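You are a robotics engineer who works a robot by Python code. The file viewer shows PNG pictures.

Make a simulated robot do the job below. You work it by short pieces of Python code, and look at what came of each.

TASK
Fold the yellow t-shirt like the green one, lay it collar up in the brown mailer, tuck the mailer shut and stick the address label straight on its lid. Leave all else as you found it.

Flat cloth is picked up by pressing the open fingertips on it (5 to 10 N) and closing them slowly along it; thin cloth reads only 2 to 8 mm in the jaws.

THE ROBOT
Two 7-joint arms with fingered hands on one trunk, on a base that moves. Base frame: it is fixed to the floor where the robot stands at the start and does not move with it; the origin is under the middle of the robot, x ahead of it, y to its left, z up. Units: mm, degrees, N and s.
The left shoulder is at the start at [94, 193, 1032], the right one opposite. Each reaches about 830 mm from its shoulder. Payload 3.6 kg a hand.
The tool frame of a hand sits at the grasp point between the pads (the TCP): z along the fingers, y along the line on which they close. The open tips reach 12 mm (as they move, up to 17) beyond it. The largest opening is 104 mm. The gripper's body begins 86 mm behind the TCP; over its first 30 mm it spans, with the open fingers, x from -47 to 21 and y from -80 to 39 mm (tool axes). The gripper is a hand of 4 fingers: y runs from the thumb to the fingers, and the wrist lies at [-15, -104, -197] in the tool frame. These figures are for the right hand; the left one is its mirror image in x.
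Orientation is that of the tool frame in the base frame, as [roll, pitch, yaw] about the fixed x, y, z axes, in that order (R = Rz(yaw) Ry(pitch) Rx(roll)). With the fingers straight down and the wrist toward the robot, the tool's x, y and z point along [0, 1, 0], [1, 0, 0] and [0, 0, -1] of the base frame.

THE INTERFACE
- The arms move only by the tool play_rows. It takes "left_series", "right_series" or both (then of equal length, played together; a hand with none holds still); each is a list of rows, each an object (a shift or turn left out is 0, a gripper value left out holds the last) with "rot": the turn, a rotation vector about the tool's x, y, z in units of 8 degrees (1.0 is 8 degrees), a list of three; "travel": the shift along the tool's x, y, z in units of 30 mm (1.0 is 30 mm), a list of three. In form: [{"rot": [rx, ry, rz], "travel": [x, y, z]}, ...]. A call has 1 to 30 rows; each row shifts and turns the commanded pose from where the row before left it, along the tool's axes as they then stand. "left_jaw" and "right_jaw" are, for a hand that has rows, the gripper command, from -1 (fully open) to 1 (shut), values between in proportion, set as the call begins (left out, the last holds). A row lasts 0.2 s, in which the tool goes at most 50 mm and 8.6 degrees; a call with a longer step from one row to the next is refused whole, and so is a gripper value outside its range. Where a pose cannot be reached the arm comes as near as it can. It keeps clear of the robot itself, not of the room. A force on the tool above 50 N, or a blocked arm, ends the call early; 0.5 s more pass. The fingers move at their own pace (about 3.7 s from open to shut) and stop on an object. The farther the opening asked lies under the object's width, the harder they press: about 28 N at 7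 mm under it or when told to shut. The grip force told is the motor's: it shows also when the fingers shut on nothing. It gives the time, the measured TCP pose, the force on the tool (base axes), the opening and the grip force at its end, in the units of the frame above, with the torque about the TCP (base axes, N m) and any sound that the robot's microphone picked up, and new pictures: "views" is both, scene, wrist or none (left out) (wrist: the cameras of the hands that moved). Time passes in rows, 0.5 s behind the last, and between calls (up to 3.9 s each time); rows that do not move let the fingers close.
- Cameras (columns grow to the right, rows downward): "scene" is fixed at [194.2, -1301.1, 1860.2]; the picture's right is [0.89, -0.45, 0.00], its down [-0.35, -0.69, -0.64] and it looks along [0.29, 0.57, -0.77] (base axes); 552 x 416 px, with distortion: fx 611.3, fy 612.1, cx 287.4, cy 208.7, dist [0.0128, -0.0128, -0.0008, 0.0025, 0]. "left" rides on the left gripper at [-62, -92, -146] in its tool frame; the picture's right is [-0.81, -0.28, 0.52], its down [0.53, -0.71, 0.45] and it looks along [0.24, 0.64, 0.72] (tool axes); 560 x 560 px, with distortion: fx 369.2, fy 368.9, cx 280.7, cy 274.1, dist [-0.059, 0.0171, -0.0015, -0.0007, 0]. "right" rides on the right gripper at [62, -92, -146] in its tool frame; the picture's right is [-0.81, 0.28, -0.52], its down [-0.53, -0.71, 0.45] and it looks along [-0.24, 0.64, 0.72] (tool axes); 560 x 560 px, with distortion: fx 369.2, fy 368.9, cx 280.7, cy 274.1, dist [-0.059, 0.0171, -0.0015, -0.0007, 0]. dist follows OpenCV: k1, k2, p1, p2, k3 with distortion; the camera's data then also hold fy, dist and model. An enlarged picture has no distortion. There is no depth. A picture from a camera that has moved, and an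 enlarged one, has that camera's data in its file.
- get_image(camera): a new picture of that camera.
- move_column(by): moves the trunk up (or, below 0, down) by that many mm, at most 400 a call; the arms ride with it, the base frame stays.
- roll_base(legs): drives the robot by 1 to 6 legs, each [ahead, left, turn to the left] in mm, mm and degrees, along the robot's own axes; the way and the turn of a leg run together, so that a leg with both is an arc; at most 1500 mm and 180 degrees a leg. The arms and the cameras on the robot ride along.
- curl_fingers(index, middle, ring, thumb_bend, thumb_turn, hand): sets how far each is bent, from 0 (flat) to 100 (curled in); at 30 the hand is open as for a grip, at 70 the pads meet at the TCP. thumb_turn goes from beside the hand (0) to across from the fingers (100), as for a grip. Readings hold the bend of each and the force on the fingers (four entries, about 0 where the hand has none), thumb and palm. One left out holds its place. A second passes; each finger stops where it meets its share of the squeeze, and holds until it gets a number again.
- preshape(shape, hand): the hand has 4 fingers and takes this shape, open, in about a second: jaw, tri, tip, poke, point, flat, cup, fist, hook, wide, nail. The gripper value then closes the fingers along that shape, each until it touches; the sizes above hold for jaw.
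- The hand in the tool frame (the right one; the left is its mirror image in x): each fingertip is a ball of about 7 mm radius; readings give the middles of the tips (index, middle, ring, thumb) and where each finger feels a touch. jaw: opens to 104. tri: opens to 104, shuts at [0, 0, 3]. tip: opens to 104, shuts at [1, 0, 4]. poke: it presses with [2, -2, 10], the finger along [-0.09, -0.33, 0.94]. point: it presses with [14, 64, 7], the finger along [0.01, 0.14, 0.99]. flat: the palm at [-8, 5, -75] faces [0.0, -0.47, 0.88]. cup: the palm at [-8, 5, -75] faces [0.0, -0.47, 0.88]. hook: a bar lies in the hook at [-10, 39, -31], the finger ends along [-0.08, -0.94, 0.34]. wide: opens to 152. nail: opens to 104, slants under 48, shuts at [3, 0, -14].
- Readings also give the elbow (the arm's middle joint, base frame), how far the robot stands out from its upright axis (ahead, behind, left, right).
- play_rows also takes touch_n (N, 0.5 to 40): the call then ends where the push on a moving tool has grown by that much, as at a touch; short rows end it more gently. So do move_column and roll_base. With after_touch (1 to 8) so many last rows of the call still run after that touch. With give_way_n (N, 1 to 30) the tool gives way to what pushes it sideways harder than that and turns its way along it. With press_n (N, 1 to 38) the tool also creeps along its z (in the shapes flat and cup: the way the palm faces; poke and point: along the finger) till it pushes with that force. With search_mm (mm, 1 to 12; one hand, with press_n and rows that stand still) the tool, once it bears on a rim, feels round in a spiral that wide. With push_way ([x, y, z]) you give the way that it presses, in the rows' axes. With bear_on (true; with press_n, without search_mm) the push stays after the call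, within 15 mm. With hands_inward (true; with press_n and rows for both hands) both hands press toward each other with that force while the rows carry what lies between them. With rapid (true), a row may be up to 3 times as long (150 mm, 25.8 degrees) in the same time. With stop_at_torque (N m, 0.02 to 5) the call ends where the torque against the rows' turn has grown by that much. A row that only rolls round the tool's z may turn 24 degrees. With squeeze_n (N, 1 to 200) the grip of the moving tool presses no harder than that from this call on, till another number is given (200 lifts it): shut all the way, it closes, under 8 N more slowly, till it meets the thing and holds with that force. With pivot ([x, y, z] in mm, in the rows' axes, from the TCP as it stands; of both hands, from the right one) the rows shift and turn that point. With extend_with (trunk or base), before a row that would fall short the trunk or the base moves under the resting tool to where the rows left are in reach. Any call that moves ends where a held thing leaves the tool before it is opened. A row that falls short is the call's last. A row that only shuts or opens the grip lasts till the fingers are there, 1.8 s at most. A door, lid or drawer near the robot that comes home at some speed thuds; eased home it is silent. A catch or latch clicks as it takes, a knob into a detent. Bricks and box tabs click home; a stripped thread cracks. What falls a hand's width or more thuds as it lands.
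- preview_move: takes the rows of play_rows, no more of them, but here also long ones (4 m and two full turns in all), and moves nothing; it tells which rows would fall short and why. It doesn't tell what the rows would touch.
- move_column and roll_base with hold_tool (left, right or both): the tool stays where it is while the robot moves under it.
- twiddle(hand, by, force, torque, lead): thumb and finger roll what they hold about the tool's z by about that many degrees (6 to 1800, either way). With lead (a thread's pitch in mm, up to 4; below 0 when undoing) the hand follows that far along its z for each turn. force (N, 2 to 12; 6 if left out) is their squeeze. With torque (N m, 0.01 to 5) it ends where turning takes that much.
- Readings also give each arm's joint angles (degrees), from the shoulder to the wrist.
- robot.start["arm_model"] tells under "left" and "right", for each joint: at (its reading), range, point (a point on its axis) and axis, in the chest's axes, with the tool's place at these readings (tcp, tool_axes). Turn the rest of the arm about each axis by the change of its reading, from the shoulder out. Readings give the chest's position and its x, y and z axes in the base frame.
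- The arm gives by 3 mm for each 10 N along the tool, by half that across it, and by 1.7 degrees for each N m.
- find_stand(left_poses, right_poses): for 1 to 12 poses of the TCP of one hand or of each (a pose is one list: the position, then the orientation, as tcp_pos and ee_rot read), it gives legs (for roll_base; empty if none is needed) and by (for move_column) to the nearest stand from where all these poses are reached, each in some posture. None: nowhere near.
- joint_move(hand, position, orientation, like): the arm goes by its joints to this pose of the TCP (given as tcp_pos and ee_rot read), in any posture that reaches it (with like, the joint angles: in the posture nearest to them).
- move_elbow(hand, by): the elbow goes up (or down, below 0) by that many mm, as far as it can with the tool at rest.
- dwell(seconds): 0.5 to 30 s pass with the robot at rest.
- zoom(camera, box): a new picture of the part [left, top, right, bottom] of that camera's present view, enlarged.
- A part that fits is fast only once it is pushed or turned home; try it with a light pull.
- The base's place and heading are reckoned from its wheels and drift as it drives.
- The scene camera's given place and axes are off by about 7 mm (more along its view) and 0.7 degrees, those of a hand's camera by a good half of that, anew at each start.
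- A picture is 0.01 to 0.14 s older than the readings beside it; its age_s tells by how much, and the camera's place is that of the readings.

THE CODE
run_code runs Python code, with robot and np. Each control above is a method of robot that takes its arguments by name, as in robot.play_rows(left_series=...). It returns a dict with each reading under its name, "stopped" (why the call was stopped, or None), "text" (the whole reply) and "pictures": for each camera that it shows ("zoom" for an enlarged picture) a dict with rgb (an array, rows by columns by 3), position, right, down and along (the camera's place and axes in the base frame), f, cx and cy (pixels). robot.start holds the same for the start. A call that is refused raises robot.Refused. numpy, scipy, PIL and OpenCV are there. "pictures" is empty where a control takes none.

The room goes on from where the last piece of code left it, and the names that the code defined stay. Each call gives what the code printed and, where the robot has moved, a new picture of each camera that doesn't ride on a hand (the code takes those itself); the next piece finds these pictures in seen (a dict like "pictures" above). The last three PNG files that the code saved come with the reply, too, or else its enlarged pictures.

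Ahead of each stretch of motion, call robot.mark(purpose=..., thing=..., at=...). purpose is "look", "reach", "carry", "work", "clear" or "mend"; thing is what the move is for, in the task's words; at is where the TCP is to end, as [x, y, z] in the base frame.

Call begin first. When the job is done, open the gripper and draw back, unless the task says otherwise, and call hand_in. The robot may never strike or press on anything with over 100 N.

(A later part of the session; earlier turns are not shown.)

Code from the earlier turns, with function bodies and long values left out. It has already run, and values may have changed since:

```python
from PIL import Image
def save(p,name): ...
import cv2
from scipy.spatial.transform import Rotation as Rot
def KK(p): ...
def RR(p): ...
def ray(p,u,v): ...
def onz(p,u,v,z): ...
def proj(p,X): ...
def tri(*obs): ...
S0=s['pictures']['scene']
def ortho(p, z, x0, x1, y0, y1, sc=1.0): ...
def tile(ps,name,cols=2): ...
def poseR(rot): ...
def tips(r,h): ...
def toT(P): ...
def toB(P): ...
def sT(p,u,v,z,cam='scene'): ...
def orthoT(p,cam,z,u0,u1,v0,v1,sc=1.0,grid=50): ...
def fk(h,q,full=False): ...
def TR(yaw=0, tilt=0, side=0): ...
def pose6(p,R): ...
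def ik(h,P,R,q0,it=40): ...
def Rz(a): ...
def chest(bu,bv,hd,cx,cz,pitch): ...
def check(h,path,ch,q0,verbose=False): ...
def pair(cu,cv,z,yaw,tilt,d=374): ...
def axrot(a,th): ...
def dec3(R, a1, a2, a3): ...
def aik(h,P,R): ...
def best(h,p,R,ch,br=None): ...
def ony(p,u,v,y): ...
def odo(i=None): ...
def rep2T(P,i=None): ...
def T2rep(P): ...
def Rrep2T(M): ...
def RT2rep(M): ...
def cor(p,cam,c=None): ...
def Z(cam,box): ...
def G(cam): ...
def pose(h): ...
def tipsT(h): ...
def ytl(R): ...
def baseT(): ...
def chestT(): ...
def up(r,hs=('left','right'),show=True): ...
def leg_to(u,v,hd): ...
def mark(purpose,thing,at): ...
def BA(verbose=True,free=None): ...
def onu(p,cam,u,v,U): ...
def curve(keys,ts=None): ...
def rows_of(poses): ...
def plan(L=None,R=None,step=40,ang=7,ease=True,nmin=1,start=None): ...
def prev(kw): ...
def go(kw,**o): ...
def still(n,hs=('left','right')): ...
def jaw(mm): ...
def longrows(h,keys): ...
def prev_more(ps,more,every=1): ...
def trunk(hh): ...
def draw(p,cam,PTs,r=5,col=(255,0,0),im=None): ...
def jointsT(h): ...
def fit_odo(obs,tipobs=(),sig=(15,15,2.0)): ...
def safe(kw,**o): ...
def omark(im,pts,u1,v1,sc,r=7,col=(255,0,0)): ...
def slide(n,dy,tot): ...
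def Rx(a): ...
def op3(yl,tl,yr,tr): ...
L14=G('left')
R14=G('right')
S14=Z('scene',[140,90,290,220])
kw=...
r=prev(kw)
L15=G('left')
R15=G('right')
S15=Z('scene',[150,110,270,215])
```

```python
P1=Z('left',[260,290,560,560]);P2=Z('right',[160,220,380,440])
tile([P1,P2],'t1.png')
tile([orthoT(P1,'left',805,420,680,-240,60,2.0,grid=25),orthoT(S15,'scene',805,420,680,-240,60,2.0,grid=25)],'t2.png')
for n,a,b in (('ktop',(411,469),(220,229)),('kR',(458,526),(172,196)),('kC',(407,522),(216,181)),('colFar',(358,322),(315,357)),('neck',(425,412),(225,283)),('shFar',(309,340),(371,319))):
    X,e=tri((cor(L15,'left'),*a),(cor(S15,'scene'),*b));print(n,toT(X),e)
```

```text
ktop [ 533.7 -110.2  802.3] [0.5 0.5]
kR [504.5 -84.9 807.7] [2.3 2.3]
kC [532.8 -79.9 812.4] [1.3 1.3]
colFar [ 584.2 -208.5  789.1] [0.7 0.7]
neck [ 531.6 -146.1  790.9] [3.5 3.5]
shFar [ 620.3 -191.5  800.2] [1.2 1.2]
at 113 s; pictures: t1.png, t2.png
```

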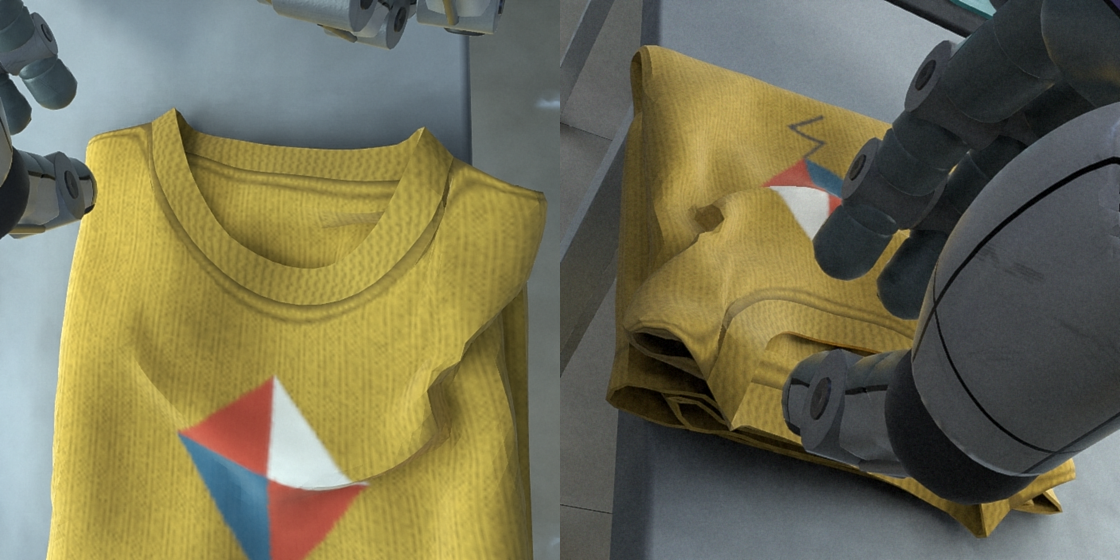

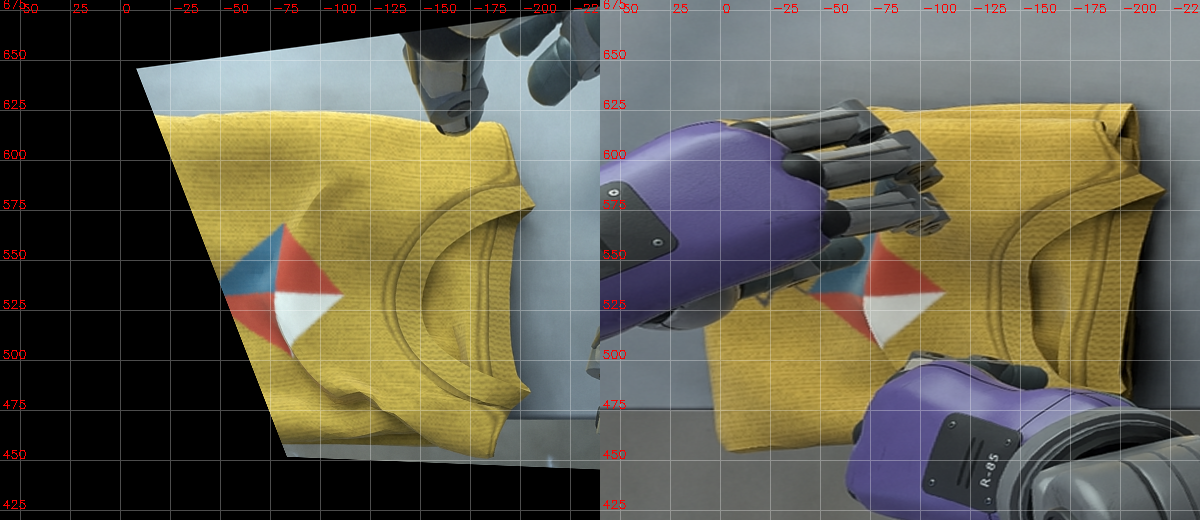

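```python
Lk=[([520,-110,900],TR(-35,20)),([450,-55,865],TR(-18,52)),([432,-47,797],TR(-15,65))]
Rk=[([462,-225,880],TR(50,38)),([440,-180,855],TR(24,56)),([432,-160,797],TR(15,65))]
kw=plan(L=Lk,R=Rk,step=30,ang=7);prev(kw)
more={'left':[([473,-47,795],TR(-15,65)),([490,-47,823],TR(-15,65)),([560,-47,920],TR(-15,55)),([630,-47,1040],TR(-15,48))],
      'right':[([473,-160,795],TR(15,65)),([490,-160,823],TR(15,65)),([560,-160,920],TR(15,55)),([630,-160,1040],TR(15,48))]}
prev_more(plan.last,more)
```

```text
preview 14 rows: every row is in reach
left fingertips at the last pose, as now bent (base frame): [[404.0, -201.0, 809.0], [413.0, -187.0, 809.0], [419.0, -171.0, 811.0], [395.0, -189.0, 782.0]]
right fingertips at the last pose, as now bent (base frame): [[375.0, -292.0, 809.0], [375.0, -309.0, 810.0], [370.0, -325.0, 811.0], [361.0, -297.0, 782.0]]
preview 18 rows: right hand would fall short: row 17 (row 17: the arm would meet the robot's body; short by 50.0 mm and 4.0 degrees; the last pose is in reach with the trunk moved by 50.0 mm; with extend_with the robot looks for a place from which the rows are in reach)
left fingertips at the last pose, as now bent (base frame): [[595.0, -266.0, 1048.0], [605.0, -252.0, 1048.0], [611.0, -236.0, 1051.0], [581.0, -249.0, 1026.0]]
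right fingertips at the last pose, as now bent (base frame): [[567.0, -356.0, 1048.0], [566.0, -373.0, 1049.0], [562.0, -388.0, 1051.0], [545.0, -360.0, 1026.0]]
at 113 s; pictures: scene
```

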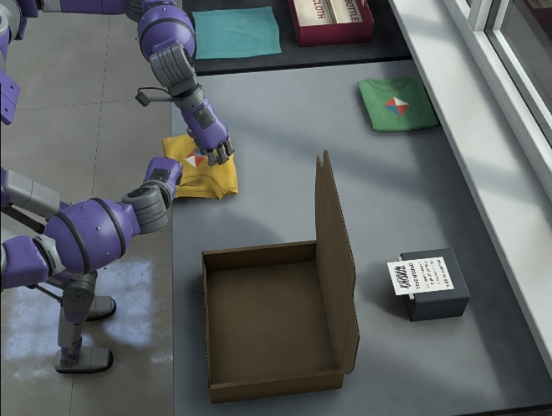

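```python
ps=plan.last
for yw,mid in ((15,[(560,880,60),(610,940,55),(640,1040,48)]),(22,[(560,890,60),(610,950,55),(640,1040,48)]),(15,[(550,880,45),(610,950,40),(640,1040,40)])):
    more={h:[([473,v,795],TR(sg*yw,65)),([490,v,823],TR(sg*yw,65))]+[([u,v,z],TR(sg*yw,t)) for u,z,t in mid] for h,v,sg in(('left',-47,-1),('right',-160,1))}
    prev_more(ps,more)
```

```text
preview 19 rows: right hand would fall short: row 18 (row 18: the arm would meet the robot's body; short by 77.0 mm and 4.0 degrees; the last pose is in reach with the trunk moved by 50.0 mm; with extend_with the robot looks for a place from which the rows are in reach)
left fingertips at the last pose, as now bent (base frame): [[605.0, -269.0, 1048.0], [614.0, -255.0, 1048.0], [621.0, -239.0, 1051.0], [590.0, -252.0, 1026.0]]
right fingertips at the last pose, as now bent (base frame): [[576.0, -359.0, 1048.0], [576.0, -376.0, 1049.0], [571.0, -392.0, 1051.0], [554.0, -363.0, 1026.0]]
preview 19 rows: every row is in reach
left fingertips at the last pose, as now bent (base frame): [[603.0, -270.0, 1048.0], [614.0, -257.0, 1048.0], [623.0, -242.0, 1051.0], [591.0, -251.0, 1026.0]]
right fingertips at the last pose, as now bent (base frame): [[575.0, -357.0, 1048.0], [577.0, -374.0, 1049.0], [575.0, -390.0, 1051.0], [554.0, -364.0, 1026.0]]
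preview 19 rows: right hand would fall short: row 17 (row 17: the arm would meet the robot's body; short by 44.0 mm and 11.0 degrees; the last pose is in reach with the trunk moved by 50.0 mm; with extend_with the robot looks for a place from which the rows are in reach)
left fingertips at the last pose, as now bent (base frame): [[606.0, -269.0, 1046.0], [615.0, -255.0, 1046.0], [622.0, -240.0, 1049.0], [588.0, -251.0, 1027.0]]
right fingertips at the last pose, as now bent (base frame): [[577.0, -359.0, 1047.0], [577.0, -376.0, 1047.0], [573.0, -392.0, 1050.0], [552.0, -363.0, 1027.0]]
at 113 s; pictures: scene
```

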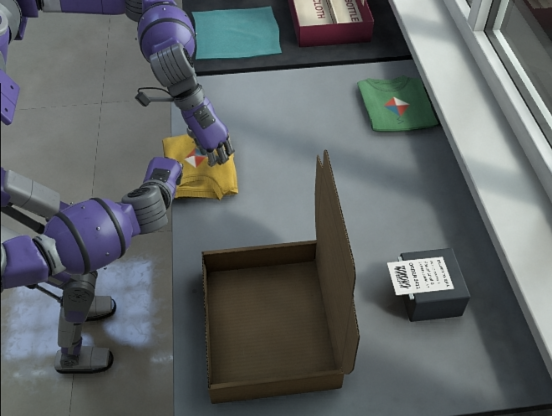

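```python
def Ry(a): return Rot.from_euler('y',a,degrees=True).as_matrix()
def CL(h,t): return Ry(65-t)@TR(-22 if h=='left' else 22,65)
Lk=[([520,-110,900],TR(-38,20)),([450,-55,865],TR(-25,52)),([432,-47,797],CL('left',65))]
Rk=[([462,-225,880],TR(52,38)),([440,-180,855],TR(30,56)),([432,-162,797],CL('right',65))]
kw=plan(L=Lk,R=Rk,step=30,ang=7)
more={h:[([473,v,795],CL(h,65)),([490,v,823],CL(h,65))]+[([u,v,z],CL(h,t)) for u,z,t in [(560,890,60),(610,950,55),(640,1040,48),(680,950,40),(590,830,28)]] for h,v in(('left',-47),('right',-162))}
r=prev_more(plan.last,more)
mark('reach','yellow t-shirt',[480,-162,800])
safe(kw,left_jaw=jaw(58),right_jaw=jaw(58))
for h in('left','right'): print(tipsT(h))
L16=G('left');R16=G('right');tile([L16,R16],'t1.png')
S16=Z('scene',[130,110,270,215]);save(S16,'t2.png')
Image.fromarray(omark(orthoT(S16,'scene',798,400,680,-240,60,2.5,grid=25),np.vstack([tipsT('left'),tipsT('right')]),680,60,2.5)).save('o1.png')
```

```text
preview 20 rows: every row is in reach
left fingertips at the last pose, as now bent (base frame): [[558.0, -254.0, 835.0], [568.0, -240.0, 831.0], [577.0, -225.0, 831.0], [538.0, -235.0, 819.0]]
right fingertips at the last pose, as now bent (base frame): [[529.0, -345.0, 836.0], [530.0, -362.0, 832.0], [527.0, -378.0, 831.0], [502.0, -347.0, 820.0]]
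t 116.2 stopped: None {}
  * ["left joints allow a turn about the tool's z of: [250.0, -150.0]", "right joints allow a turn about the tool's z of: [0.0, -250.0]"]
  left [430.7 -47.8 796.9] ytl [-21.8  64.9   0. ] F [-0.4  1.9 -1.4] open 55.7 grip 0.0 ff [0.0, 0.1, 0.0, 0.0, 0.0, 0.1] q [ 45.  42. -95. 112. -96. -74. 116.] elb [218. 309. 913.]
  right [ 432.3 -161.3  797.9] ytl [21.5 64.9  0.5] F [ 0.9 -0.5 -1.1] open 56.0 grip 0.1 ff [0.0, 0.0, 0.0, 0.0, 0.0, 0.0] q [ -13.   -2.    1.  114.  139.  -38. -141.] elb [ -33. -250.  904.]
[[445.3 -61.  827. ]
 [452.5 -44.2 827.8]
 [456.  -28.  830.6]
 [418.3 -43.3 762.5]]
[[ 447.5 -148.5  829. ]
 [ 454.1 -164.9  828.8]
 [ 456.9 -180.4  830.6]
 [ 420.1 -165.4  762.4]]
at 116 s; pictures: scene, t1.png, t2.png, o1.png
```

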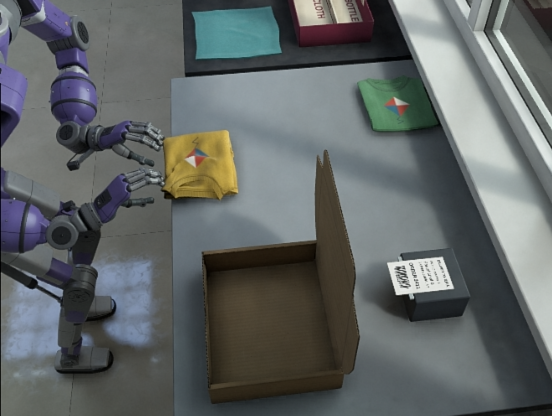

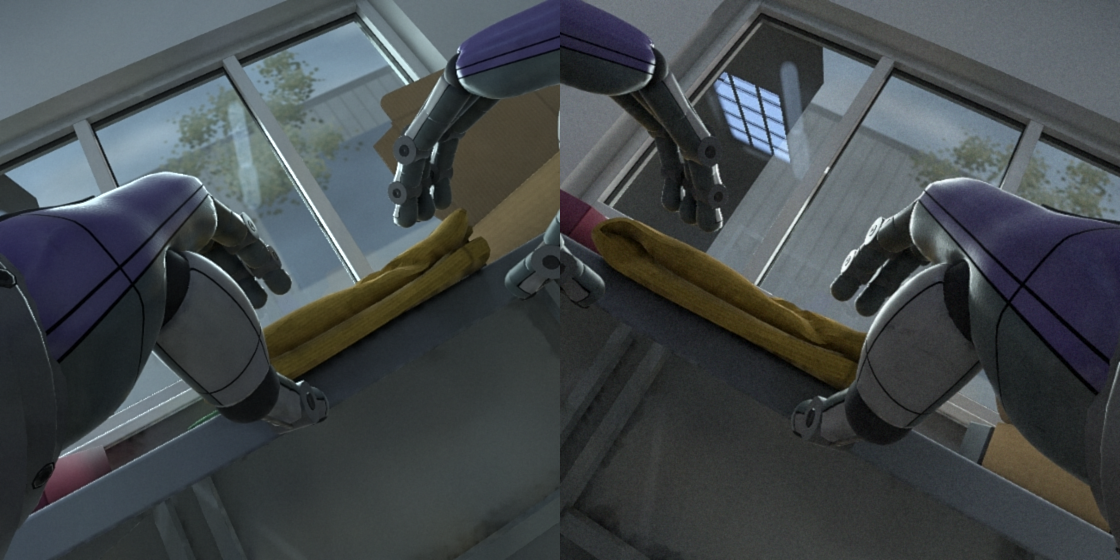

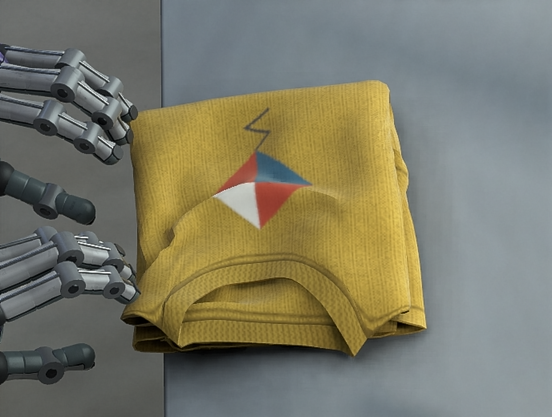

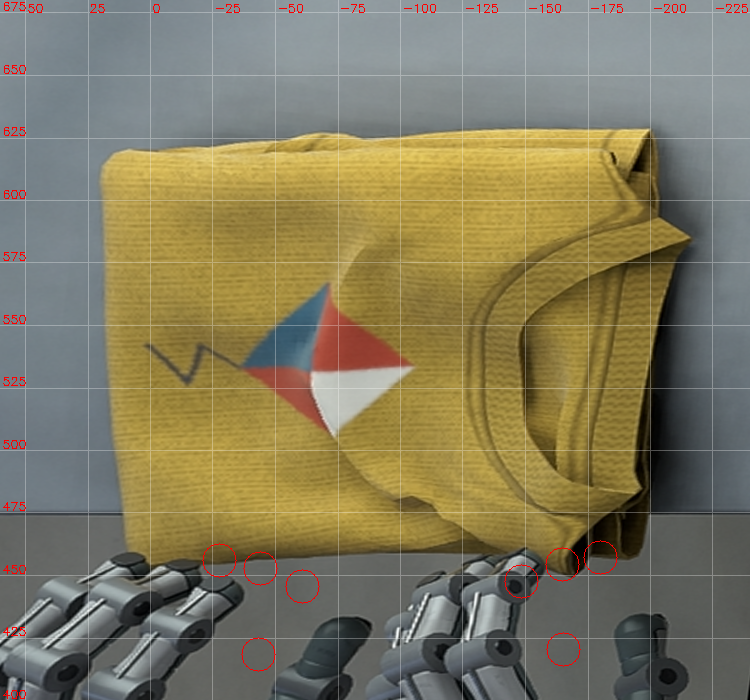

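```python
print(sT(P1,467,100,779.5,'left'),sT(P1,469,50,779.5,'left'),sT(P2,619-560,500,779.5,'right'),sT(P2,648-560,20,779.5,'right'))
def front(p,cam,U,v0,v1,z0,z1,sc=3,grid=10):
    p=cor(p,cam);zs=np.arange(z1,z0,-1/sc);vs=np.arange(v1,v0,-1/sc)
    Zz,V=np.meshgrid(zs,vs,indexing='ij');P=toB(np.stack([np.full(V.size,U),V.ravel(),Zz.ravel()],1))
    uv=proj(p,P).astype(np.float32)
    im=cv2.remap(np.asarray(p['rgb']).astype(np.uint8),uv[:,0].reshape(V.shape),uv[:,1].reshape(V.shape),cv2.INTER_CUBIC)
    im=(255*(im/255.)**0.6).astype(np.uint8);ov=im.copy()
    for g in np.arange(np.ceil(z0/grid)*grid,z1,grid):
        r=int((z1-g)*sc);cv2.line(ov,(0,r),(im.shape[1],r),(255,255,255),1)
    for g in np.arange(np.ceil(v0/50)*50,v1,50):
        r=int((v1-g)*sc);cv2.line(ov,(r,0),(r,im.shape[0]),(255,255,255),1)
    im=cv2.addWeighted(ov,0.25,im,0.75,0)
    for g in np.arange(np.ceil(z0/grid)*grid,z1,grid): cv2.putText(im,str(int(g)),(2,int((z1-g)*sc)-2),0,0.4,(255,0,0),1)
    for g in np.arange(np.ceil(v0/50)*50,v1,50): cv2.putText(im,str(int(g)),(int((v1-g)*sc)+2,12),0,0.4,(255,0,0),1)
    return im
Q1=Z('left',[240,170,520,450]);Q2=Z('right',[20,170,320,470])
tile([front(Q1,'left',462,-230,40,740,840,3.5),front(Q2,'right',462,-230,40,740,840,3.5)],'t1.png',cols=1)
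```

```text
[ 471.9 -217.8  779.5] [ 470.9 -236.8  779.5] [ 463.4 -211.9  779.5] [465.1  77.5 779.5]
at 116 s; pictures: t1.png
```

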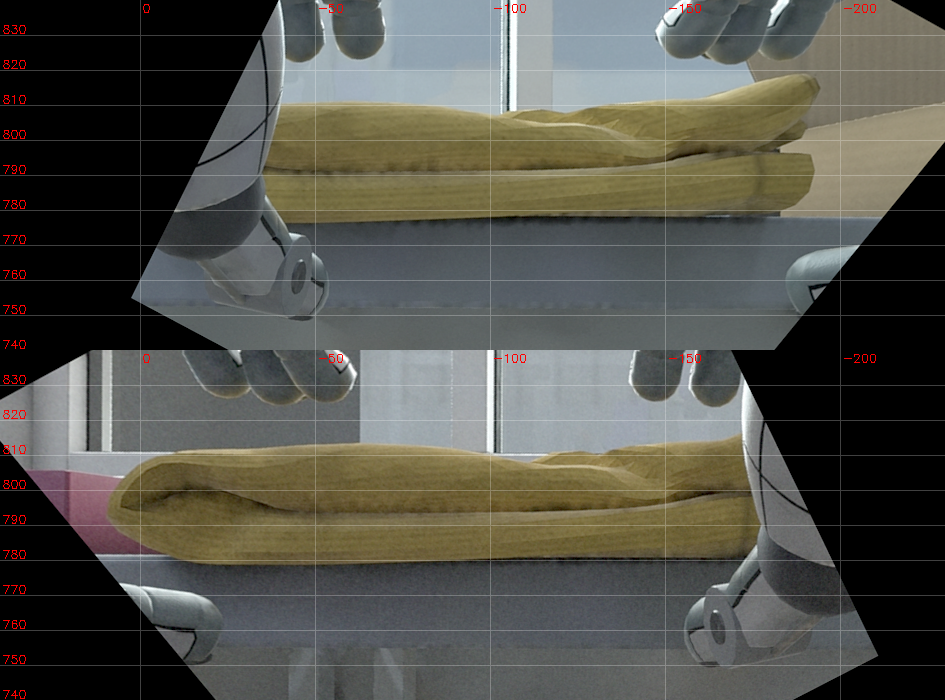

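```python
mark('reach','yellow t-shirt',[461,-158,798])
safe(plan(L=[([455,-47,803],CL('left',65)),([470,-47,795],CL('left',65)),([471,-47,768],CL('left',65))],R=[([455,-159,804],CL('right',65)),([469,-158,797],CL('right',65)),([470,-158,768],CL('right',65))],step=12))
dn=[0,-0.906,0.423]
r=go(still(4),press_n=4,push_way=dn)
for h in('left','right'): print(tipsT(h))
def wrows(h,d,n):
    t=pose(h)[1].T@np.array(d,float)/30/n;return [{'travel':[float(x) for x in t],'rot':[0,0,0]} for _ in range(n)]
if not r['stopped']:
    go({h+'_series':wrows(h,[-18,0,0],5) for h in('left','right')},press_n=4,push_way=dn)
for h in('left','right'): print(tipsT(h))
L17=G('left');R17=G('right');tile([L17,R17],'t1.png')
S17=Z('scene',[130,110,270,215]);save(S17,'t2.png')
Image.fromarray(omark(orthoT(S17,'scene',798,400,680,-240,60,2.5,grid=25),np.vstack([tipsT('left'),tipsT('right')]),680,60,2.5)).save('o1.png')
```

```text
t 118.1 stopped: None {}
  * ["left joints allow a turn about the tool's z of: [80.0, -150.0]", "right joints allow a turn about the tool's z of: [0.0, -270.0]"]
  left [470.9 -47.3 768.7] ytl [-21.8  64.8   0. ] F [-0.5  2.1 -0.6] open 56.0 grip 0.1 ff [0.0, 0.1, 0.1, 0.1, 0.1, 0.1] q [ 48.  39. -93. 102. -95. -71. 123.] elb [234. 295. 908.]
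  right [ 469.6 -158.7  768.5] ytl [22.1 65.3  0. ] F [ 0.2 -0.3 -0.4] open 56.3 grip 0.1 ff [0.0, 0.1, 0.0, 0.0, 0.0, 0.1] q [  -4.   -1.    0.  104.  142.  -38. -145.] elb [   7. -256.  879.]
t 119.7 stopped: None {}
  * ['left_mean force: [0.13, 2.09, 0.4]', 'right_mean force: [-0.03, -0.64, 1.21]', "left joints allow a turn about the tool's z of: [80.0, -150.0]", "right joints allow a turn about the tool's z of: [0.0, -270.0]"]
  left [470.4 -46.7 762.8] ytl [-21.8  64.8   0. ] F [-0.6  2.   1.3] open 58.6 grip 0.0 ff [0.0, 0.0, 0.0, 0.0, 0.0, 0.1] q [ 48.  38. -93. 101. -96. -71. 124.] elb [233. 292. 906.]
  right [ 469.3 -159.   763.7] ytl [22.1 65.4 -0. ] F [ 0.2 -0.7  2.6] open 58.6 grip 0.0 ff [0.1, 0.1, 0.0, 0.0, 0.1, 0.0] q [  -4.   -2.    0.  102.  142.  -40. -145.] elb [   8. -254.  878.]
[[486.3 -58.6 795. ]
 [492.3 -43.5 794.9]
 [495.8 -27.  796.5]
 [458.6 -41.8 728.4]]
[[ 484.8 -146.   795.6]
 [ 490.8 -162.1  795.8]
 [ 493.4 -178.5  797.9]
 [ 457.4 -163.1  728.1]]
t 121.3 stopped: None {}
  * ["left joints allow a turn about the tool's z of: [80.0, -150.0]", "right joints allow a turn about the tool's z of: [0.0, -270.0]"]
  left [454.1 -47.2 762.1] ytl [-21.7  65.   -0. ] F [0.9 2.3 3.5] open 58.9 grip 0.1 ff [0.0, 0.1, 0.0, 0.0, 0.1, 0.0] q [ 46.  38. -94. 102. -97. -73. 123.] elb [225. 294. 904.]
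  right [ 452.2 -158.   763.4] ytl [22.1 65.5  0. ] F [ 0.9 -0.1  3.7] open 57.7 grip 0.1 ff [0.0, 0.0, 0.1, 0.0, 0.0, 0.0] q [  -6.   -3.    1.  103.  142.  -42. -146.] elb [  -4. -249.  885.]
[[468.9 -60.  792.9]
 [475.9 -43.9 794.3]
 [478.2 -28.5 795.9]
 [442.4 -42.4 727.6]]
[[ 468.5 -145.7  794.8]
 [ 473.1 -161.   795.1]
 [ 476.3 -177.6  797.6]
 [ 440.4 -162.2  727.8]]
at 122 s; pictures: scene, t1.png, t2.png, o1.png
```

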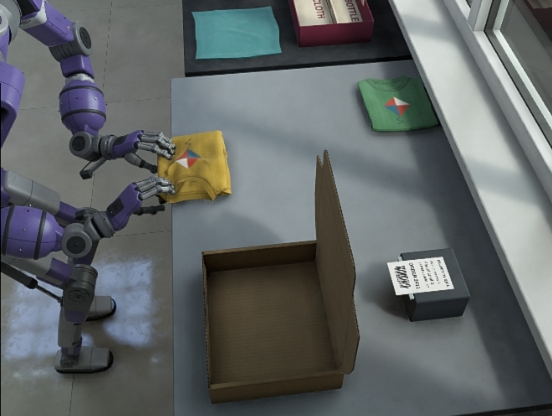

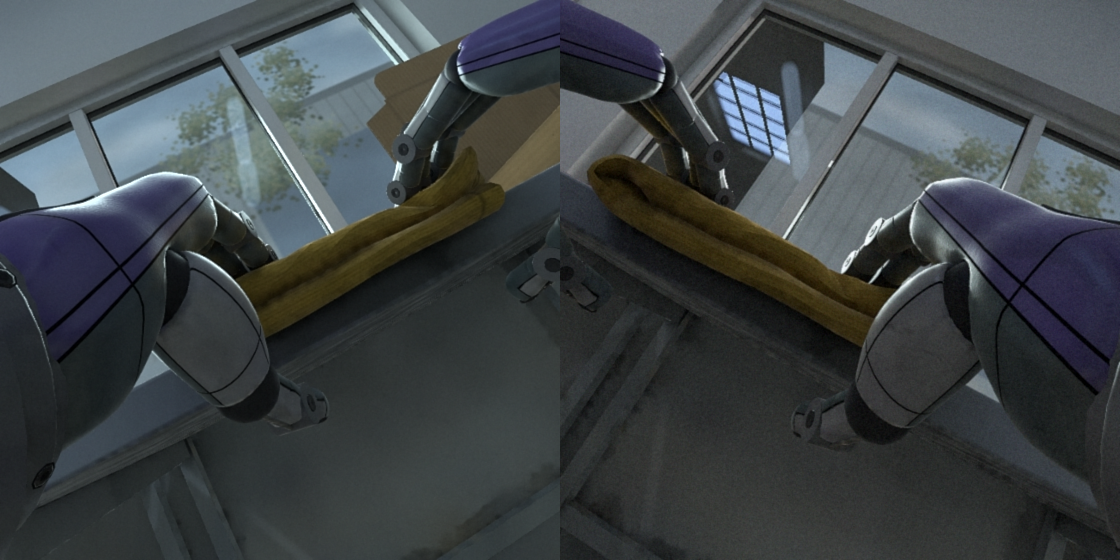

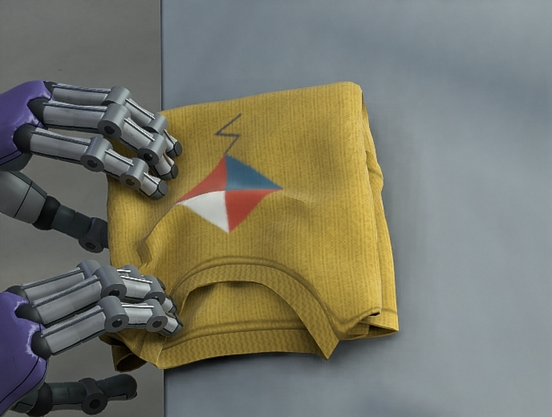

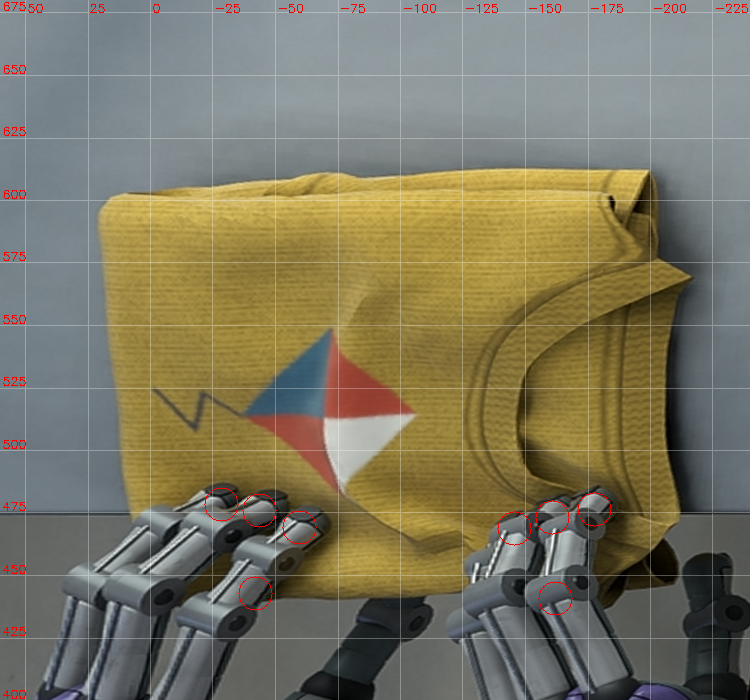

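```python
mark('work','yellow t-shirt',[460,-158,797])
kw={h+'_series':wrows(h,[0,0,10],2)+wrows(h,[7,0,25],7)+wrows(h,[0,0,0],3) for h in('left','right')}
go(kw,left_jaw=1,right_jaw=1)
for h in('left','right'): print(tipsT(h))
L17=G('left');R17=G('right');tile([L17,R17],'t1.png')
S17=Z('scene',[130,110,270,215]);save(S17,'t2.png')
```

```text
t 125.0 stopped: None {}
  * ['left_mean force: [0.18, 1.92, -0.45]', 'right_mean force: [0.55, -0.21, -0.74]', "left joints allow a turn about the tool's z of: [250.0, -150.0]", "right joints allow a turn about the tool's z of: [0.0, -260.0]"]
  left [460.4 -46.7 795.5] ytl [-21.8  64.7  -0. ] F [-0.2  1.8  0. ] open 0.0 grip 28.2 ff [0.0, 0.0, 0.0, 0.1, 0.1, 0.0] q [ 47.  41. -92. 110. -94. -70. 118.] elb [227. 307. 914.]
  right [ 459.1 -158.2  795.8] ytl [22.1 65.2 -0. ] F [ 0.6  0.1 -0.2] open 0.0 grip 9.1 ff [0.1, 0.1, 0.0, 0.1, 0.0, 0.0] q [  -8.    0.   -1.  111.  142.  -34. -143.] elb [ -12. -263.  889.]
[[465.  -56.4 798.7]
 [471.  -37.8 798. ]
 [472.1 -21.5 795.8]
 [458.6 -46.9 782.9]]
[[ 464.  -149.5  799.9]
 [ 470.3 -165.   797.4]
 [ 471.1 -184.5  796.5]
 [ 457.6 -159.1  779.9]]
at 126 s; pictures: scene, t1.png, t2.png
```

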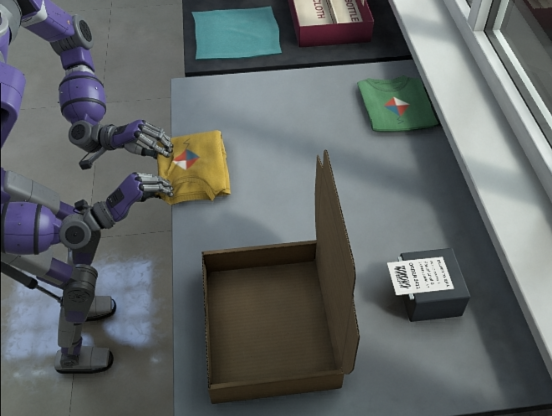

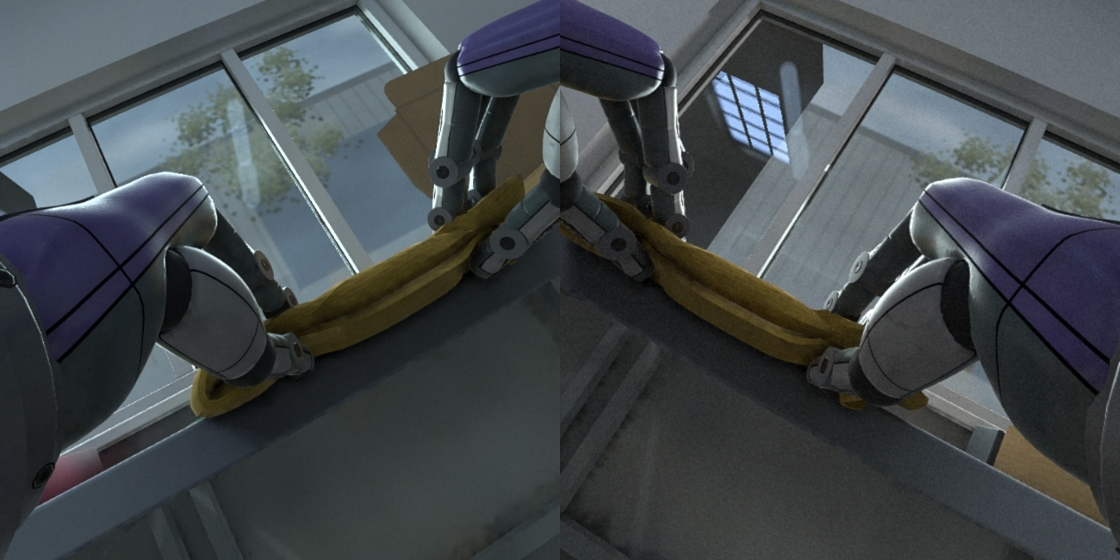

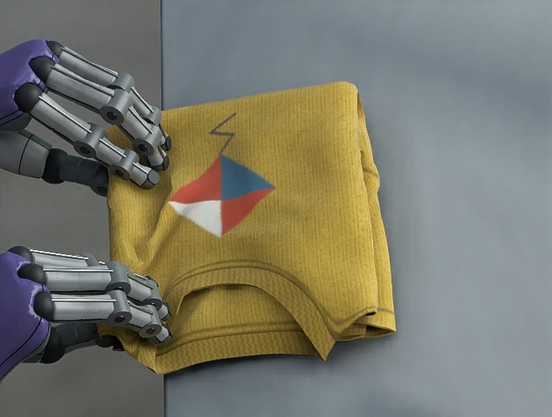

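```python
def both(lst,vl=-46.7,vr=-158.2): return dict(L=[([u,vl,z],CL('left',t)) for u,z,t in lst],R=[([u,vr,z],CL('right',t)) for u,z,t in lst])
for lst in ([(468,835,63),(515,905,56),(590,955,50),(635,1040,48)],[(470,830,65),(530,900,60),(600,955,55),(640,1040,50)]):
    kw=plan(**both(lst),step=18);r=prev(kw)
    if 'every row' in r['text']: break
if 'every row' in r['text']:
    mark('carry','yellow t-shirt',[610,-600,830])
    go(kw)
    L18=G('left');R18=G('right');tile([L18,R18],'t1.png')
    S18=Z('scene',[150,30,300,180]);save(S18,'t2.png')
```

```text
preview 18 rows: every row is in reach
left fingertips at the last pose, as now bent (base frame): [[594.0, -264.0, 1042.0], [605.0, -251.0, 1040.0], [612.0, -234.0, 1038.0], [587.0, -253.0, 1029.0]]
right fingertips at the last pose, as now bent (base frame): [[566.0, -353.0, 1041.0], [566.0, -373.0, 1037.0], [561.0, -388.0, 1036.0], [553.0, -359.0, 1027.0]]
t 130.8 stopped: None {}
  * ["left joints allow a turn about the tool's z of: [160.0, -100.0]", "right joints allow a turn about the tool's z of: [0.0, -300.0]"]
  left [ 633.9  -47.1 1040.6] ytl [-14.2  48.9  -9.5] F [-0.3  0.8 -1.4] open 0.0 grip 28.0 ff [0.0, 0.1, 0.0, 0.0, 0.0, 0.0] q [ 89.  46. -71. 131.  -7. -60.  82.] elb [ 362.  327. 1044.]
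  right [ 635.8 -158.5 1039. ] ytl [14.1 48.7  9.3] F [ 0.1  0.6 -1. ] open 0.0 grip 28.1 ff [0.0, 0.0, 0.0, 0.0, 0.0, 0.1] q [ 130.   58. -118.  133.  164.   54.  -65.] elb [ 341. -512. 1177.]
at 132 s; pictures: scene, t1.png, t2.png
```

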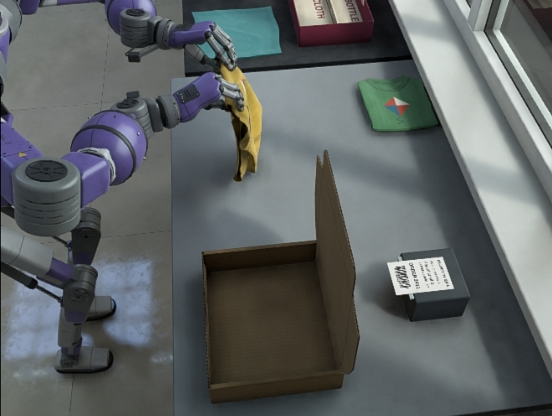

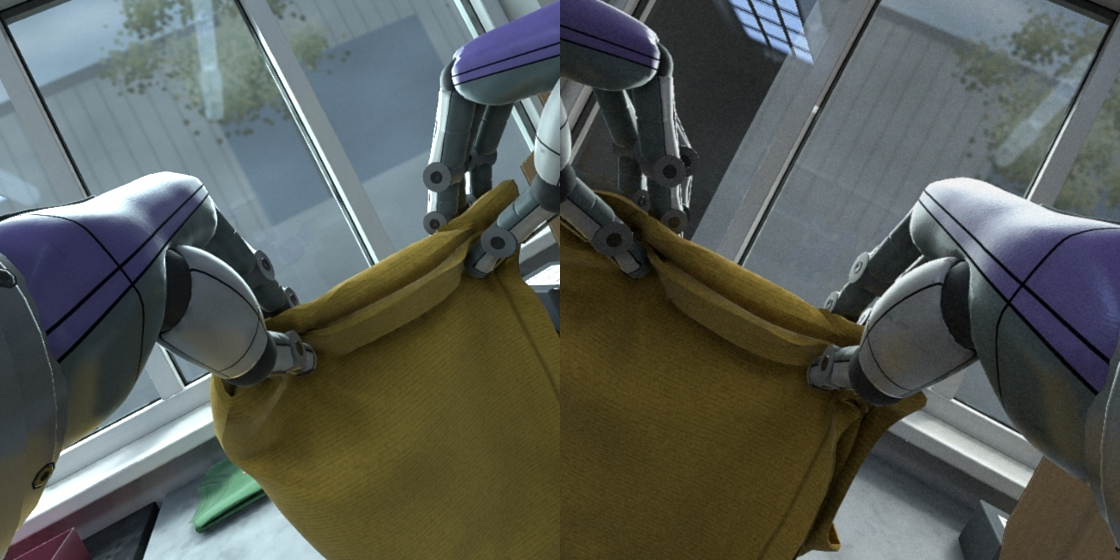

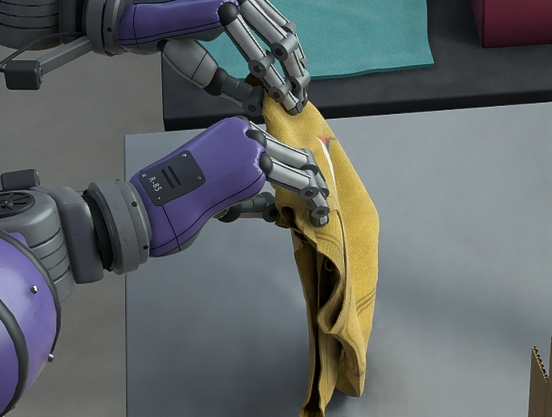

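```python
S18=Z('scene',[205,80,285,195]);save(S18,'t2.png')
def onv(p,cam,u,v,V):
    o,r=ray(cor(p,cam),u,v);o=toT(o);r=toT(r);return o+r*(V-o[1])/r[1]
print(onv(S0,'scene',237,181,-192),onv(S0,'scene',254,172,-185),onv(S0,'scene',254,172,-100))
Q1=Z('left',[380,380,560,560]);Q2=Z('right',[180,380,360,560]);tile([Q1,Q2],'t1.png')
```

```text
[ 628.8 -192.   830.5] [ 669.3 -185.   847.6] [ 673.4 -100.   758.6]
at 132 s; pictures: t2.png, t1.png
```

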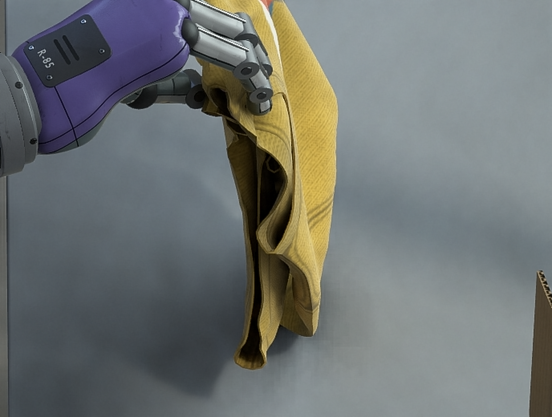

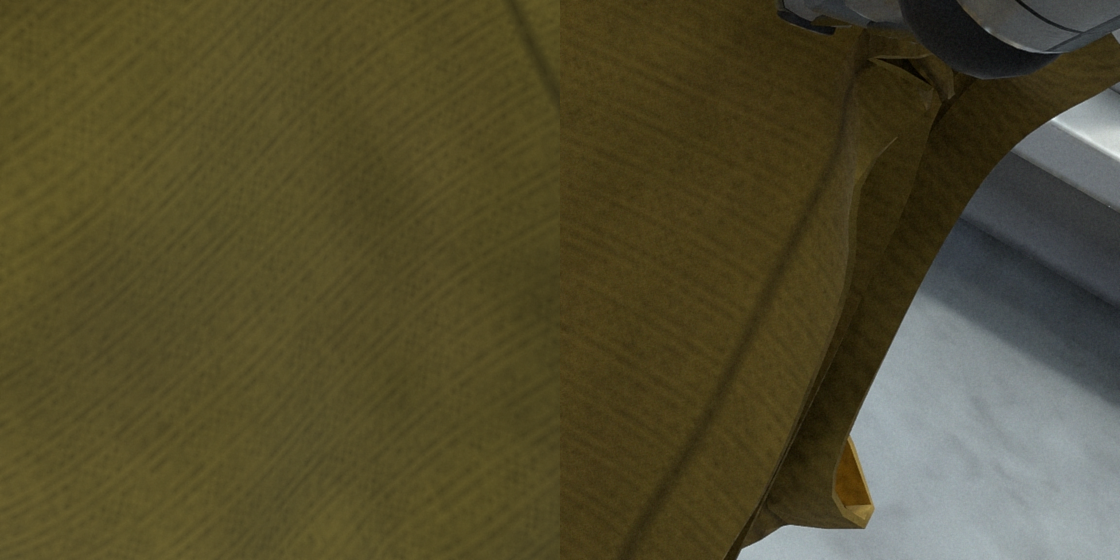

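```python
k1=plan(**both([(680,1068,48),(745,1062,48)]),step=18);ps=plan.last
b=both([(690,1010,48),(590,920,52),(515,850,58),(476,805,62)])
r=prev_more(ps,{'left':b['L'],'right':b['R']})
if 'every row' in r['text']:
    mark('mend','yellow t-shirt',[476,-158,805])
    go(k1)
    S19=Z('scene',[190,20,350,200]);save(S19,'t1.png')
    safe(plan(**b,step=16))
    S20=Z('scene',[140,100,320,225]);save(S20,'t2.png')
    Image.fromarray(orthoT(S20,'scene',792,400,800,-280,80,2,grid=25)).save('o1.png')
```

```text
preview 12 rows: every row is in reach
left fingertips at the last pose, as now bent (base frame): [[443.0, -214.0, 807.0], [451.0, -204.0, 806.0], [460.0, -185.0, 803.0], [439.0, -205.0, 791.0]]
right fingertips at the last pose, as now bent (base frame): [[413.0, -302.0, 809.0], [415.0, -321.0, 806.0], [410.0, -337.0, 806.0], [404.0, -309.0, 792.0]]
t 134.3 stopped: None {}
  * ["left joints allow a turn about the tool's z of: [330.0, -130.0]", "right joints allow a turn about the tool's z of: [0.0, -30.0]"]
  left [ 745.6  -45.9 1061.5] ytl [-13.7  48.8  -9.4] F [-0.4  0.8 -1.1] open 0.0 grip 28.1 ff [0.0, 0.1, 0.0, 0.1, 0.0, 0.0] q [ 97.  38. -70. 106.   1. -44.  78.] elb [ 398.  293. 1067.]
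  right [ 745.2 -157.7 1062.1] ytl [13.6 48.8  9.9] F [ 0.4  0.3 -1. ] open 0.0 grip 28.3 ff [0.1, 0.1, 0.0, 0.0, 0.1, 0.0] q [ 143.   42. -131.  108.  162.   42.  -44.] elb [ 386. -455. 1239.]
t 140.4 stopped: None {}
  * ["left joints allow a turn about the tool's z of: [260.0, -160.0]", "right joints allow a turn about the tool's z of: [160.0, -110.0]"]
  left [475.  -46.7 805. ] ytl [-19.7  61.9  -2.8] F [ 0.   1.2 -0.7] open 0.0 grip 27.8 ff [0.0, 0.1, 0.0, 0.0, 0.0, 0.1] q [ 43.  42. -84. 113. -91. -62. 116.] elb [214. 312. 915.]
  right [ 475.5 -159.2  805.9] ytl [20.3 62.   2.1] F [ 0.8  0.2 -1.1] open 0.0 grip 28.3 ff [0.1, 0.1, 0.1, 0.0, 0.0, 0.1] q [  74.   49. -123.  115.   98.   85.  -54.] elb [ 301. -481.  988.]
at 141 s; pictures: scene, t1.png, t2.png, o1.png
```

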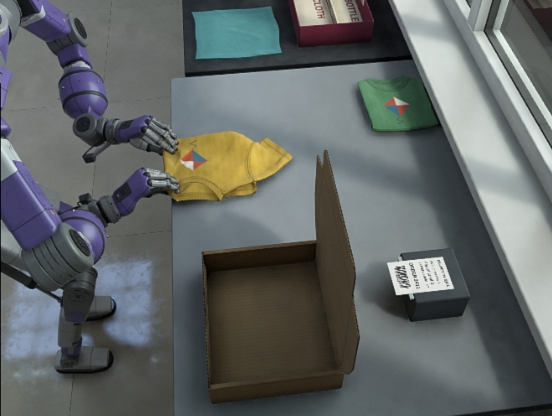

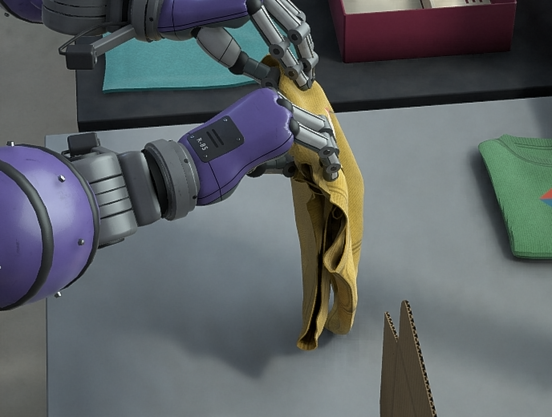

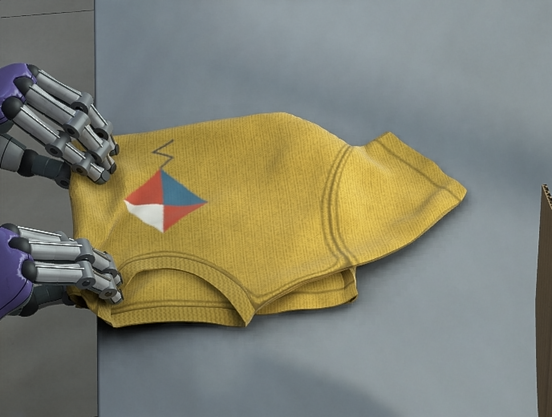

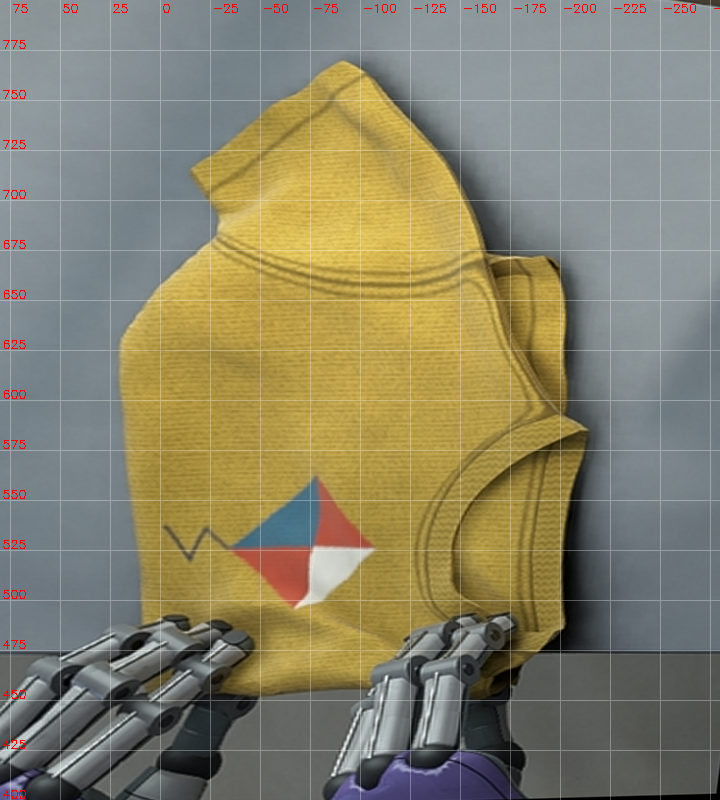

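```python
mark('mend','yellow t-shirt',[430,-160,800])
kw={h+'_series':wrows(h,[-2,0,2],1)+wrows(h,[-8,0,2],3)+wrows(h,[-12,0,-4],2)+wrows(h,[-22,0,-2],2) for h in('left','right')}
safe(kw,left_jaw=jaw(36),right_jaw=jaw(36))
for h in('left','right'): print(tipsT(h))
Q1=Z('left',[240,130,540,430]);Q2=Z('right',[20,150,320,450])
tile([front(Q1,'left',458,-230,40,740,840,3.5),front(Q2,'right',458,-230,40,740,840,3.5)],'t1.png',cols=1)
S20=Z('scene',[140,110,310,225]);S21=Z('scene',[150,165,220,215]);tile([S20,S21],'t2.png')
Image.fromarray(orthoT(S20,'scene',790,400,800,-280,80,2,grid=25)).save('o1.png')
```

```text
t 143.5 stopped: None {}
  * ["left joints allow a turn about the tool's z of: [210.0, -150.0]", "right joints allow a turn about the tool's z of: [160.0, -110.0]"]
  left [430.7 -46.5 803. ] ytl [-19.7  61.9  -2.5] F [-0.3  1.8 -0.9] open 37.1 grip 0.0 ff [0.0, 0.0, 0.0, 0.0, 0.0, 0.1] q [ 39.  44. -87. 116. -95. -67. 114.] elb [195. 316. 914.]
  right [ 431.4 -159.   804.4] ytl [20.2 61.9  2.1] F [ 0.8 -0.6 -1.1] open 36.8 grip 0.1 ff [0.0, 0.0, 0.1, 0.1, 0.0, 0.1] q [  67.   50. -122.  118.   92.   87.  -58.] elb [ 277. -486.  975.]
[[442.3 -57.6 823.5]
 [449.2 -42.1 822.9]
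 [452.3 -25.2 824.5]
 [421.7 -43.3 778.4]]
[[ 443.8 -148.3  824.1]
 [ 450.1 -163.6  824. ]
 [ 452.9 -179.1  826.2]
 [ 421.9 -162.9  780.6]]
at 143 s; pictures: scene, t1.png, t2.png, o1.png
```

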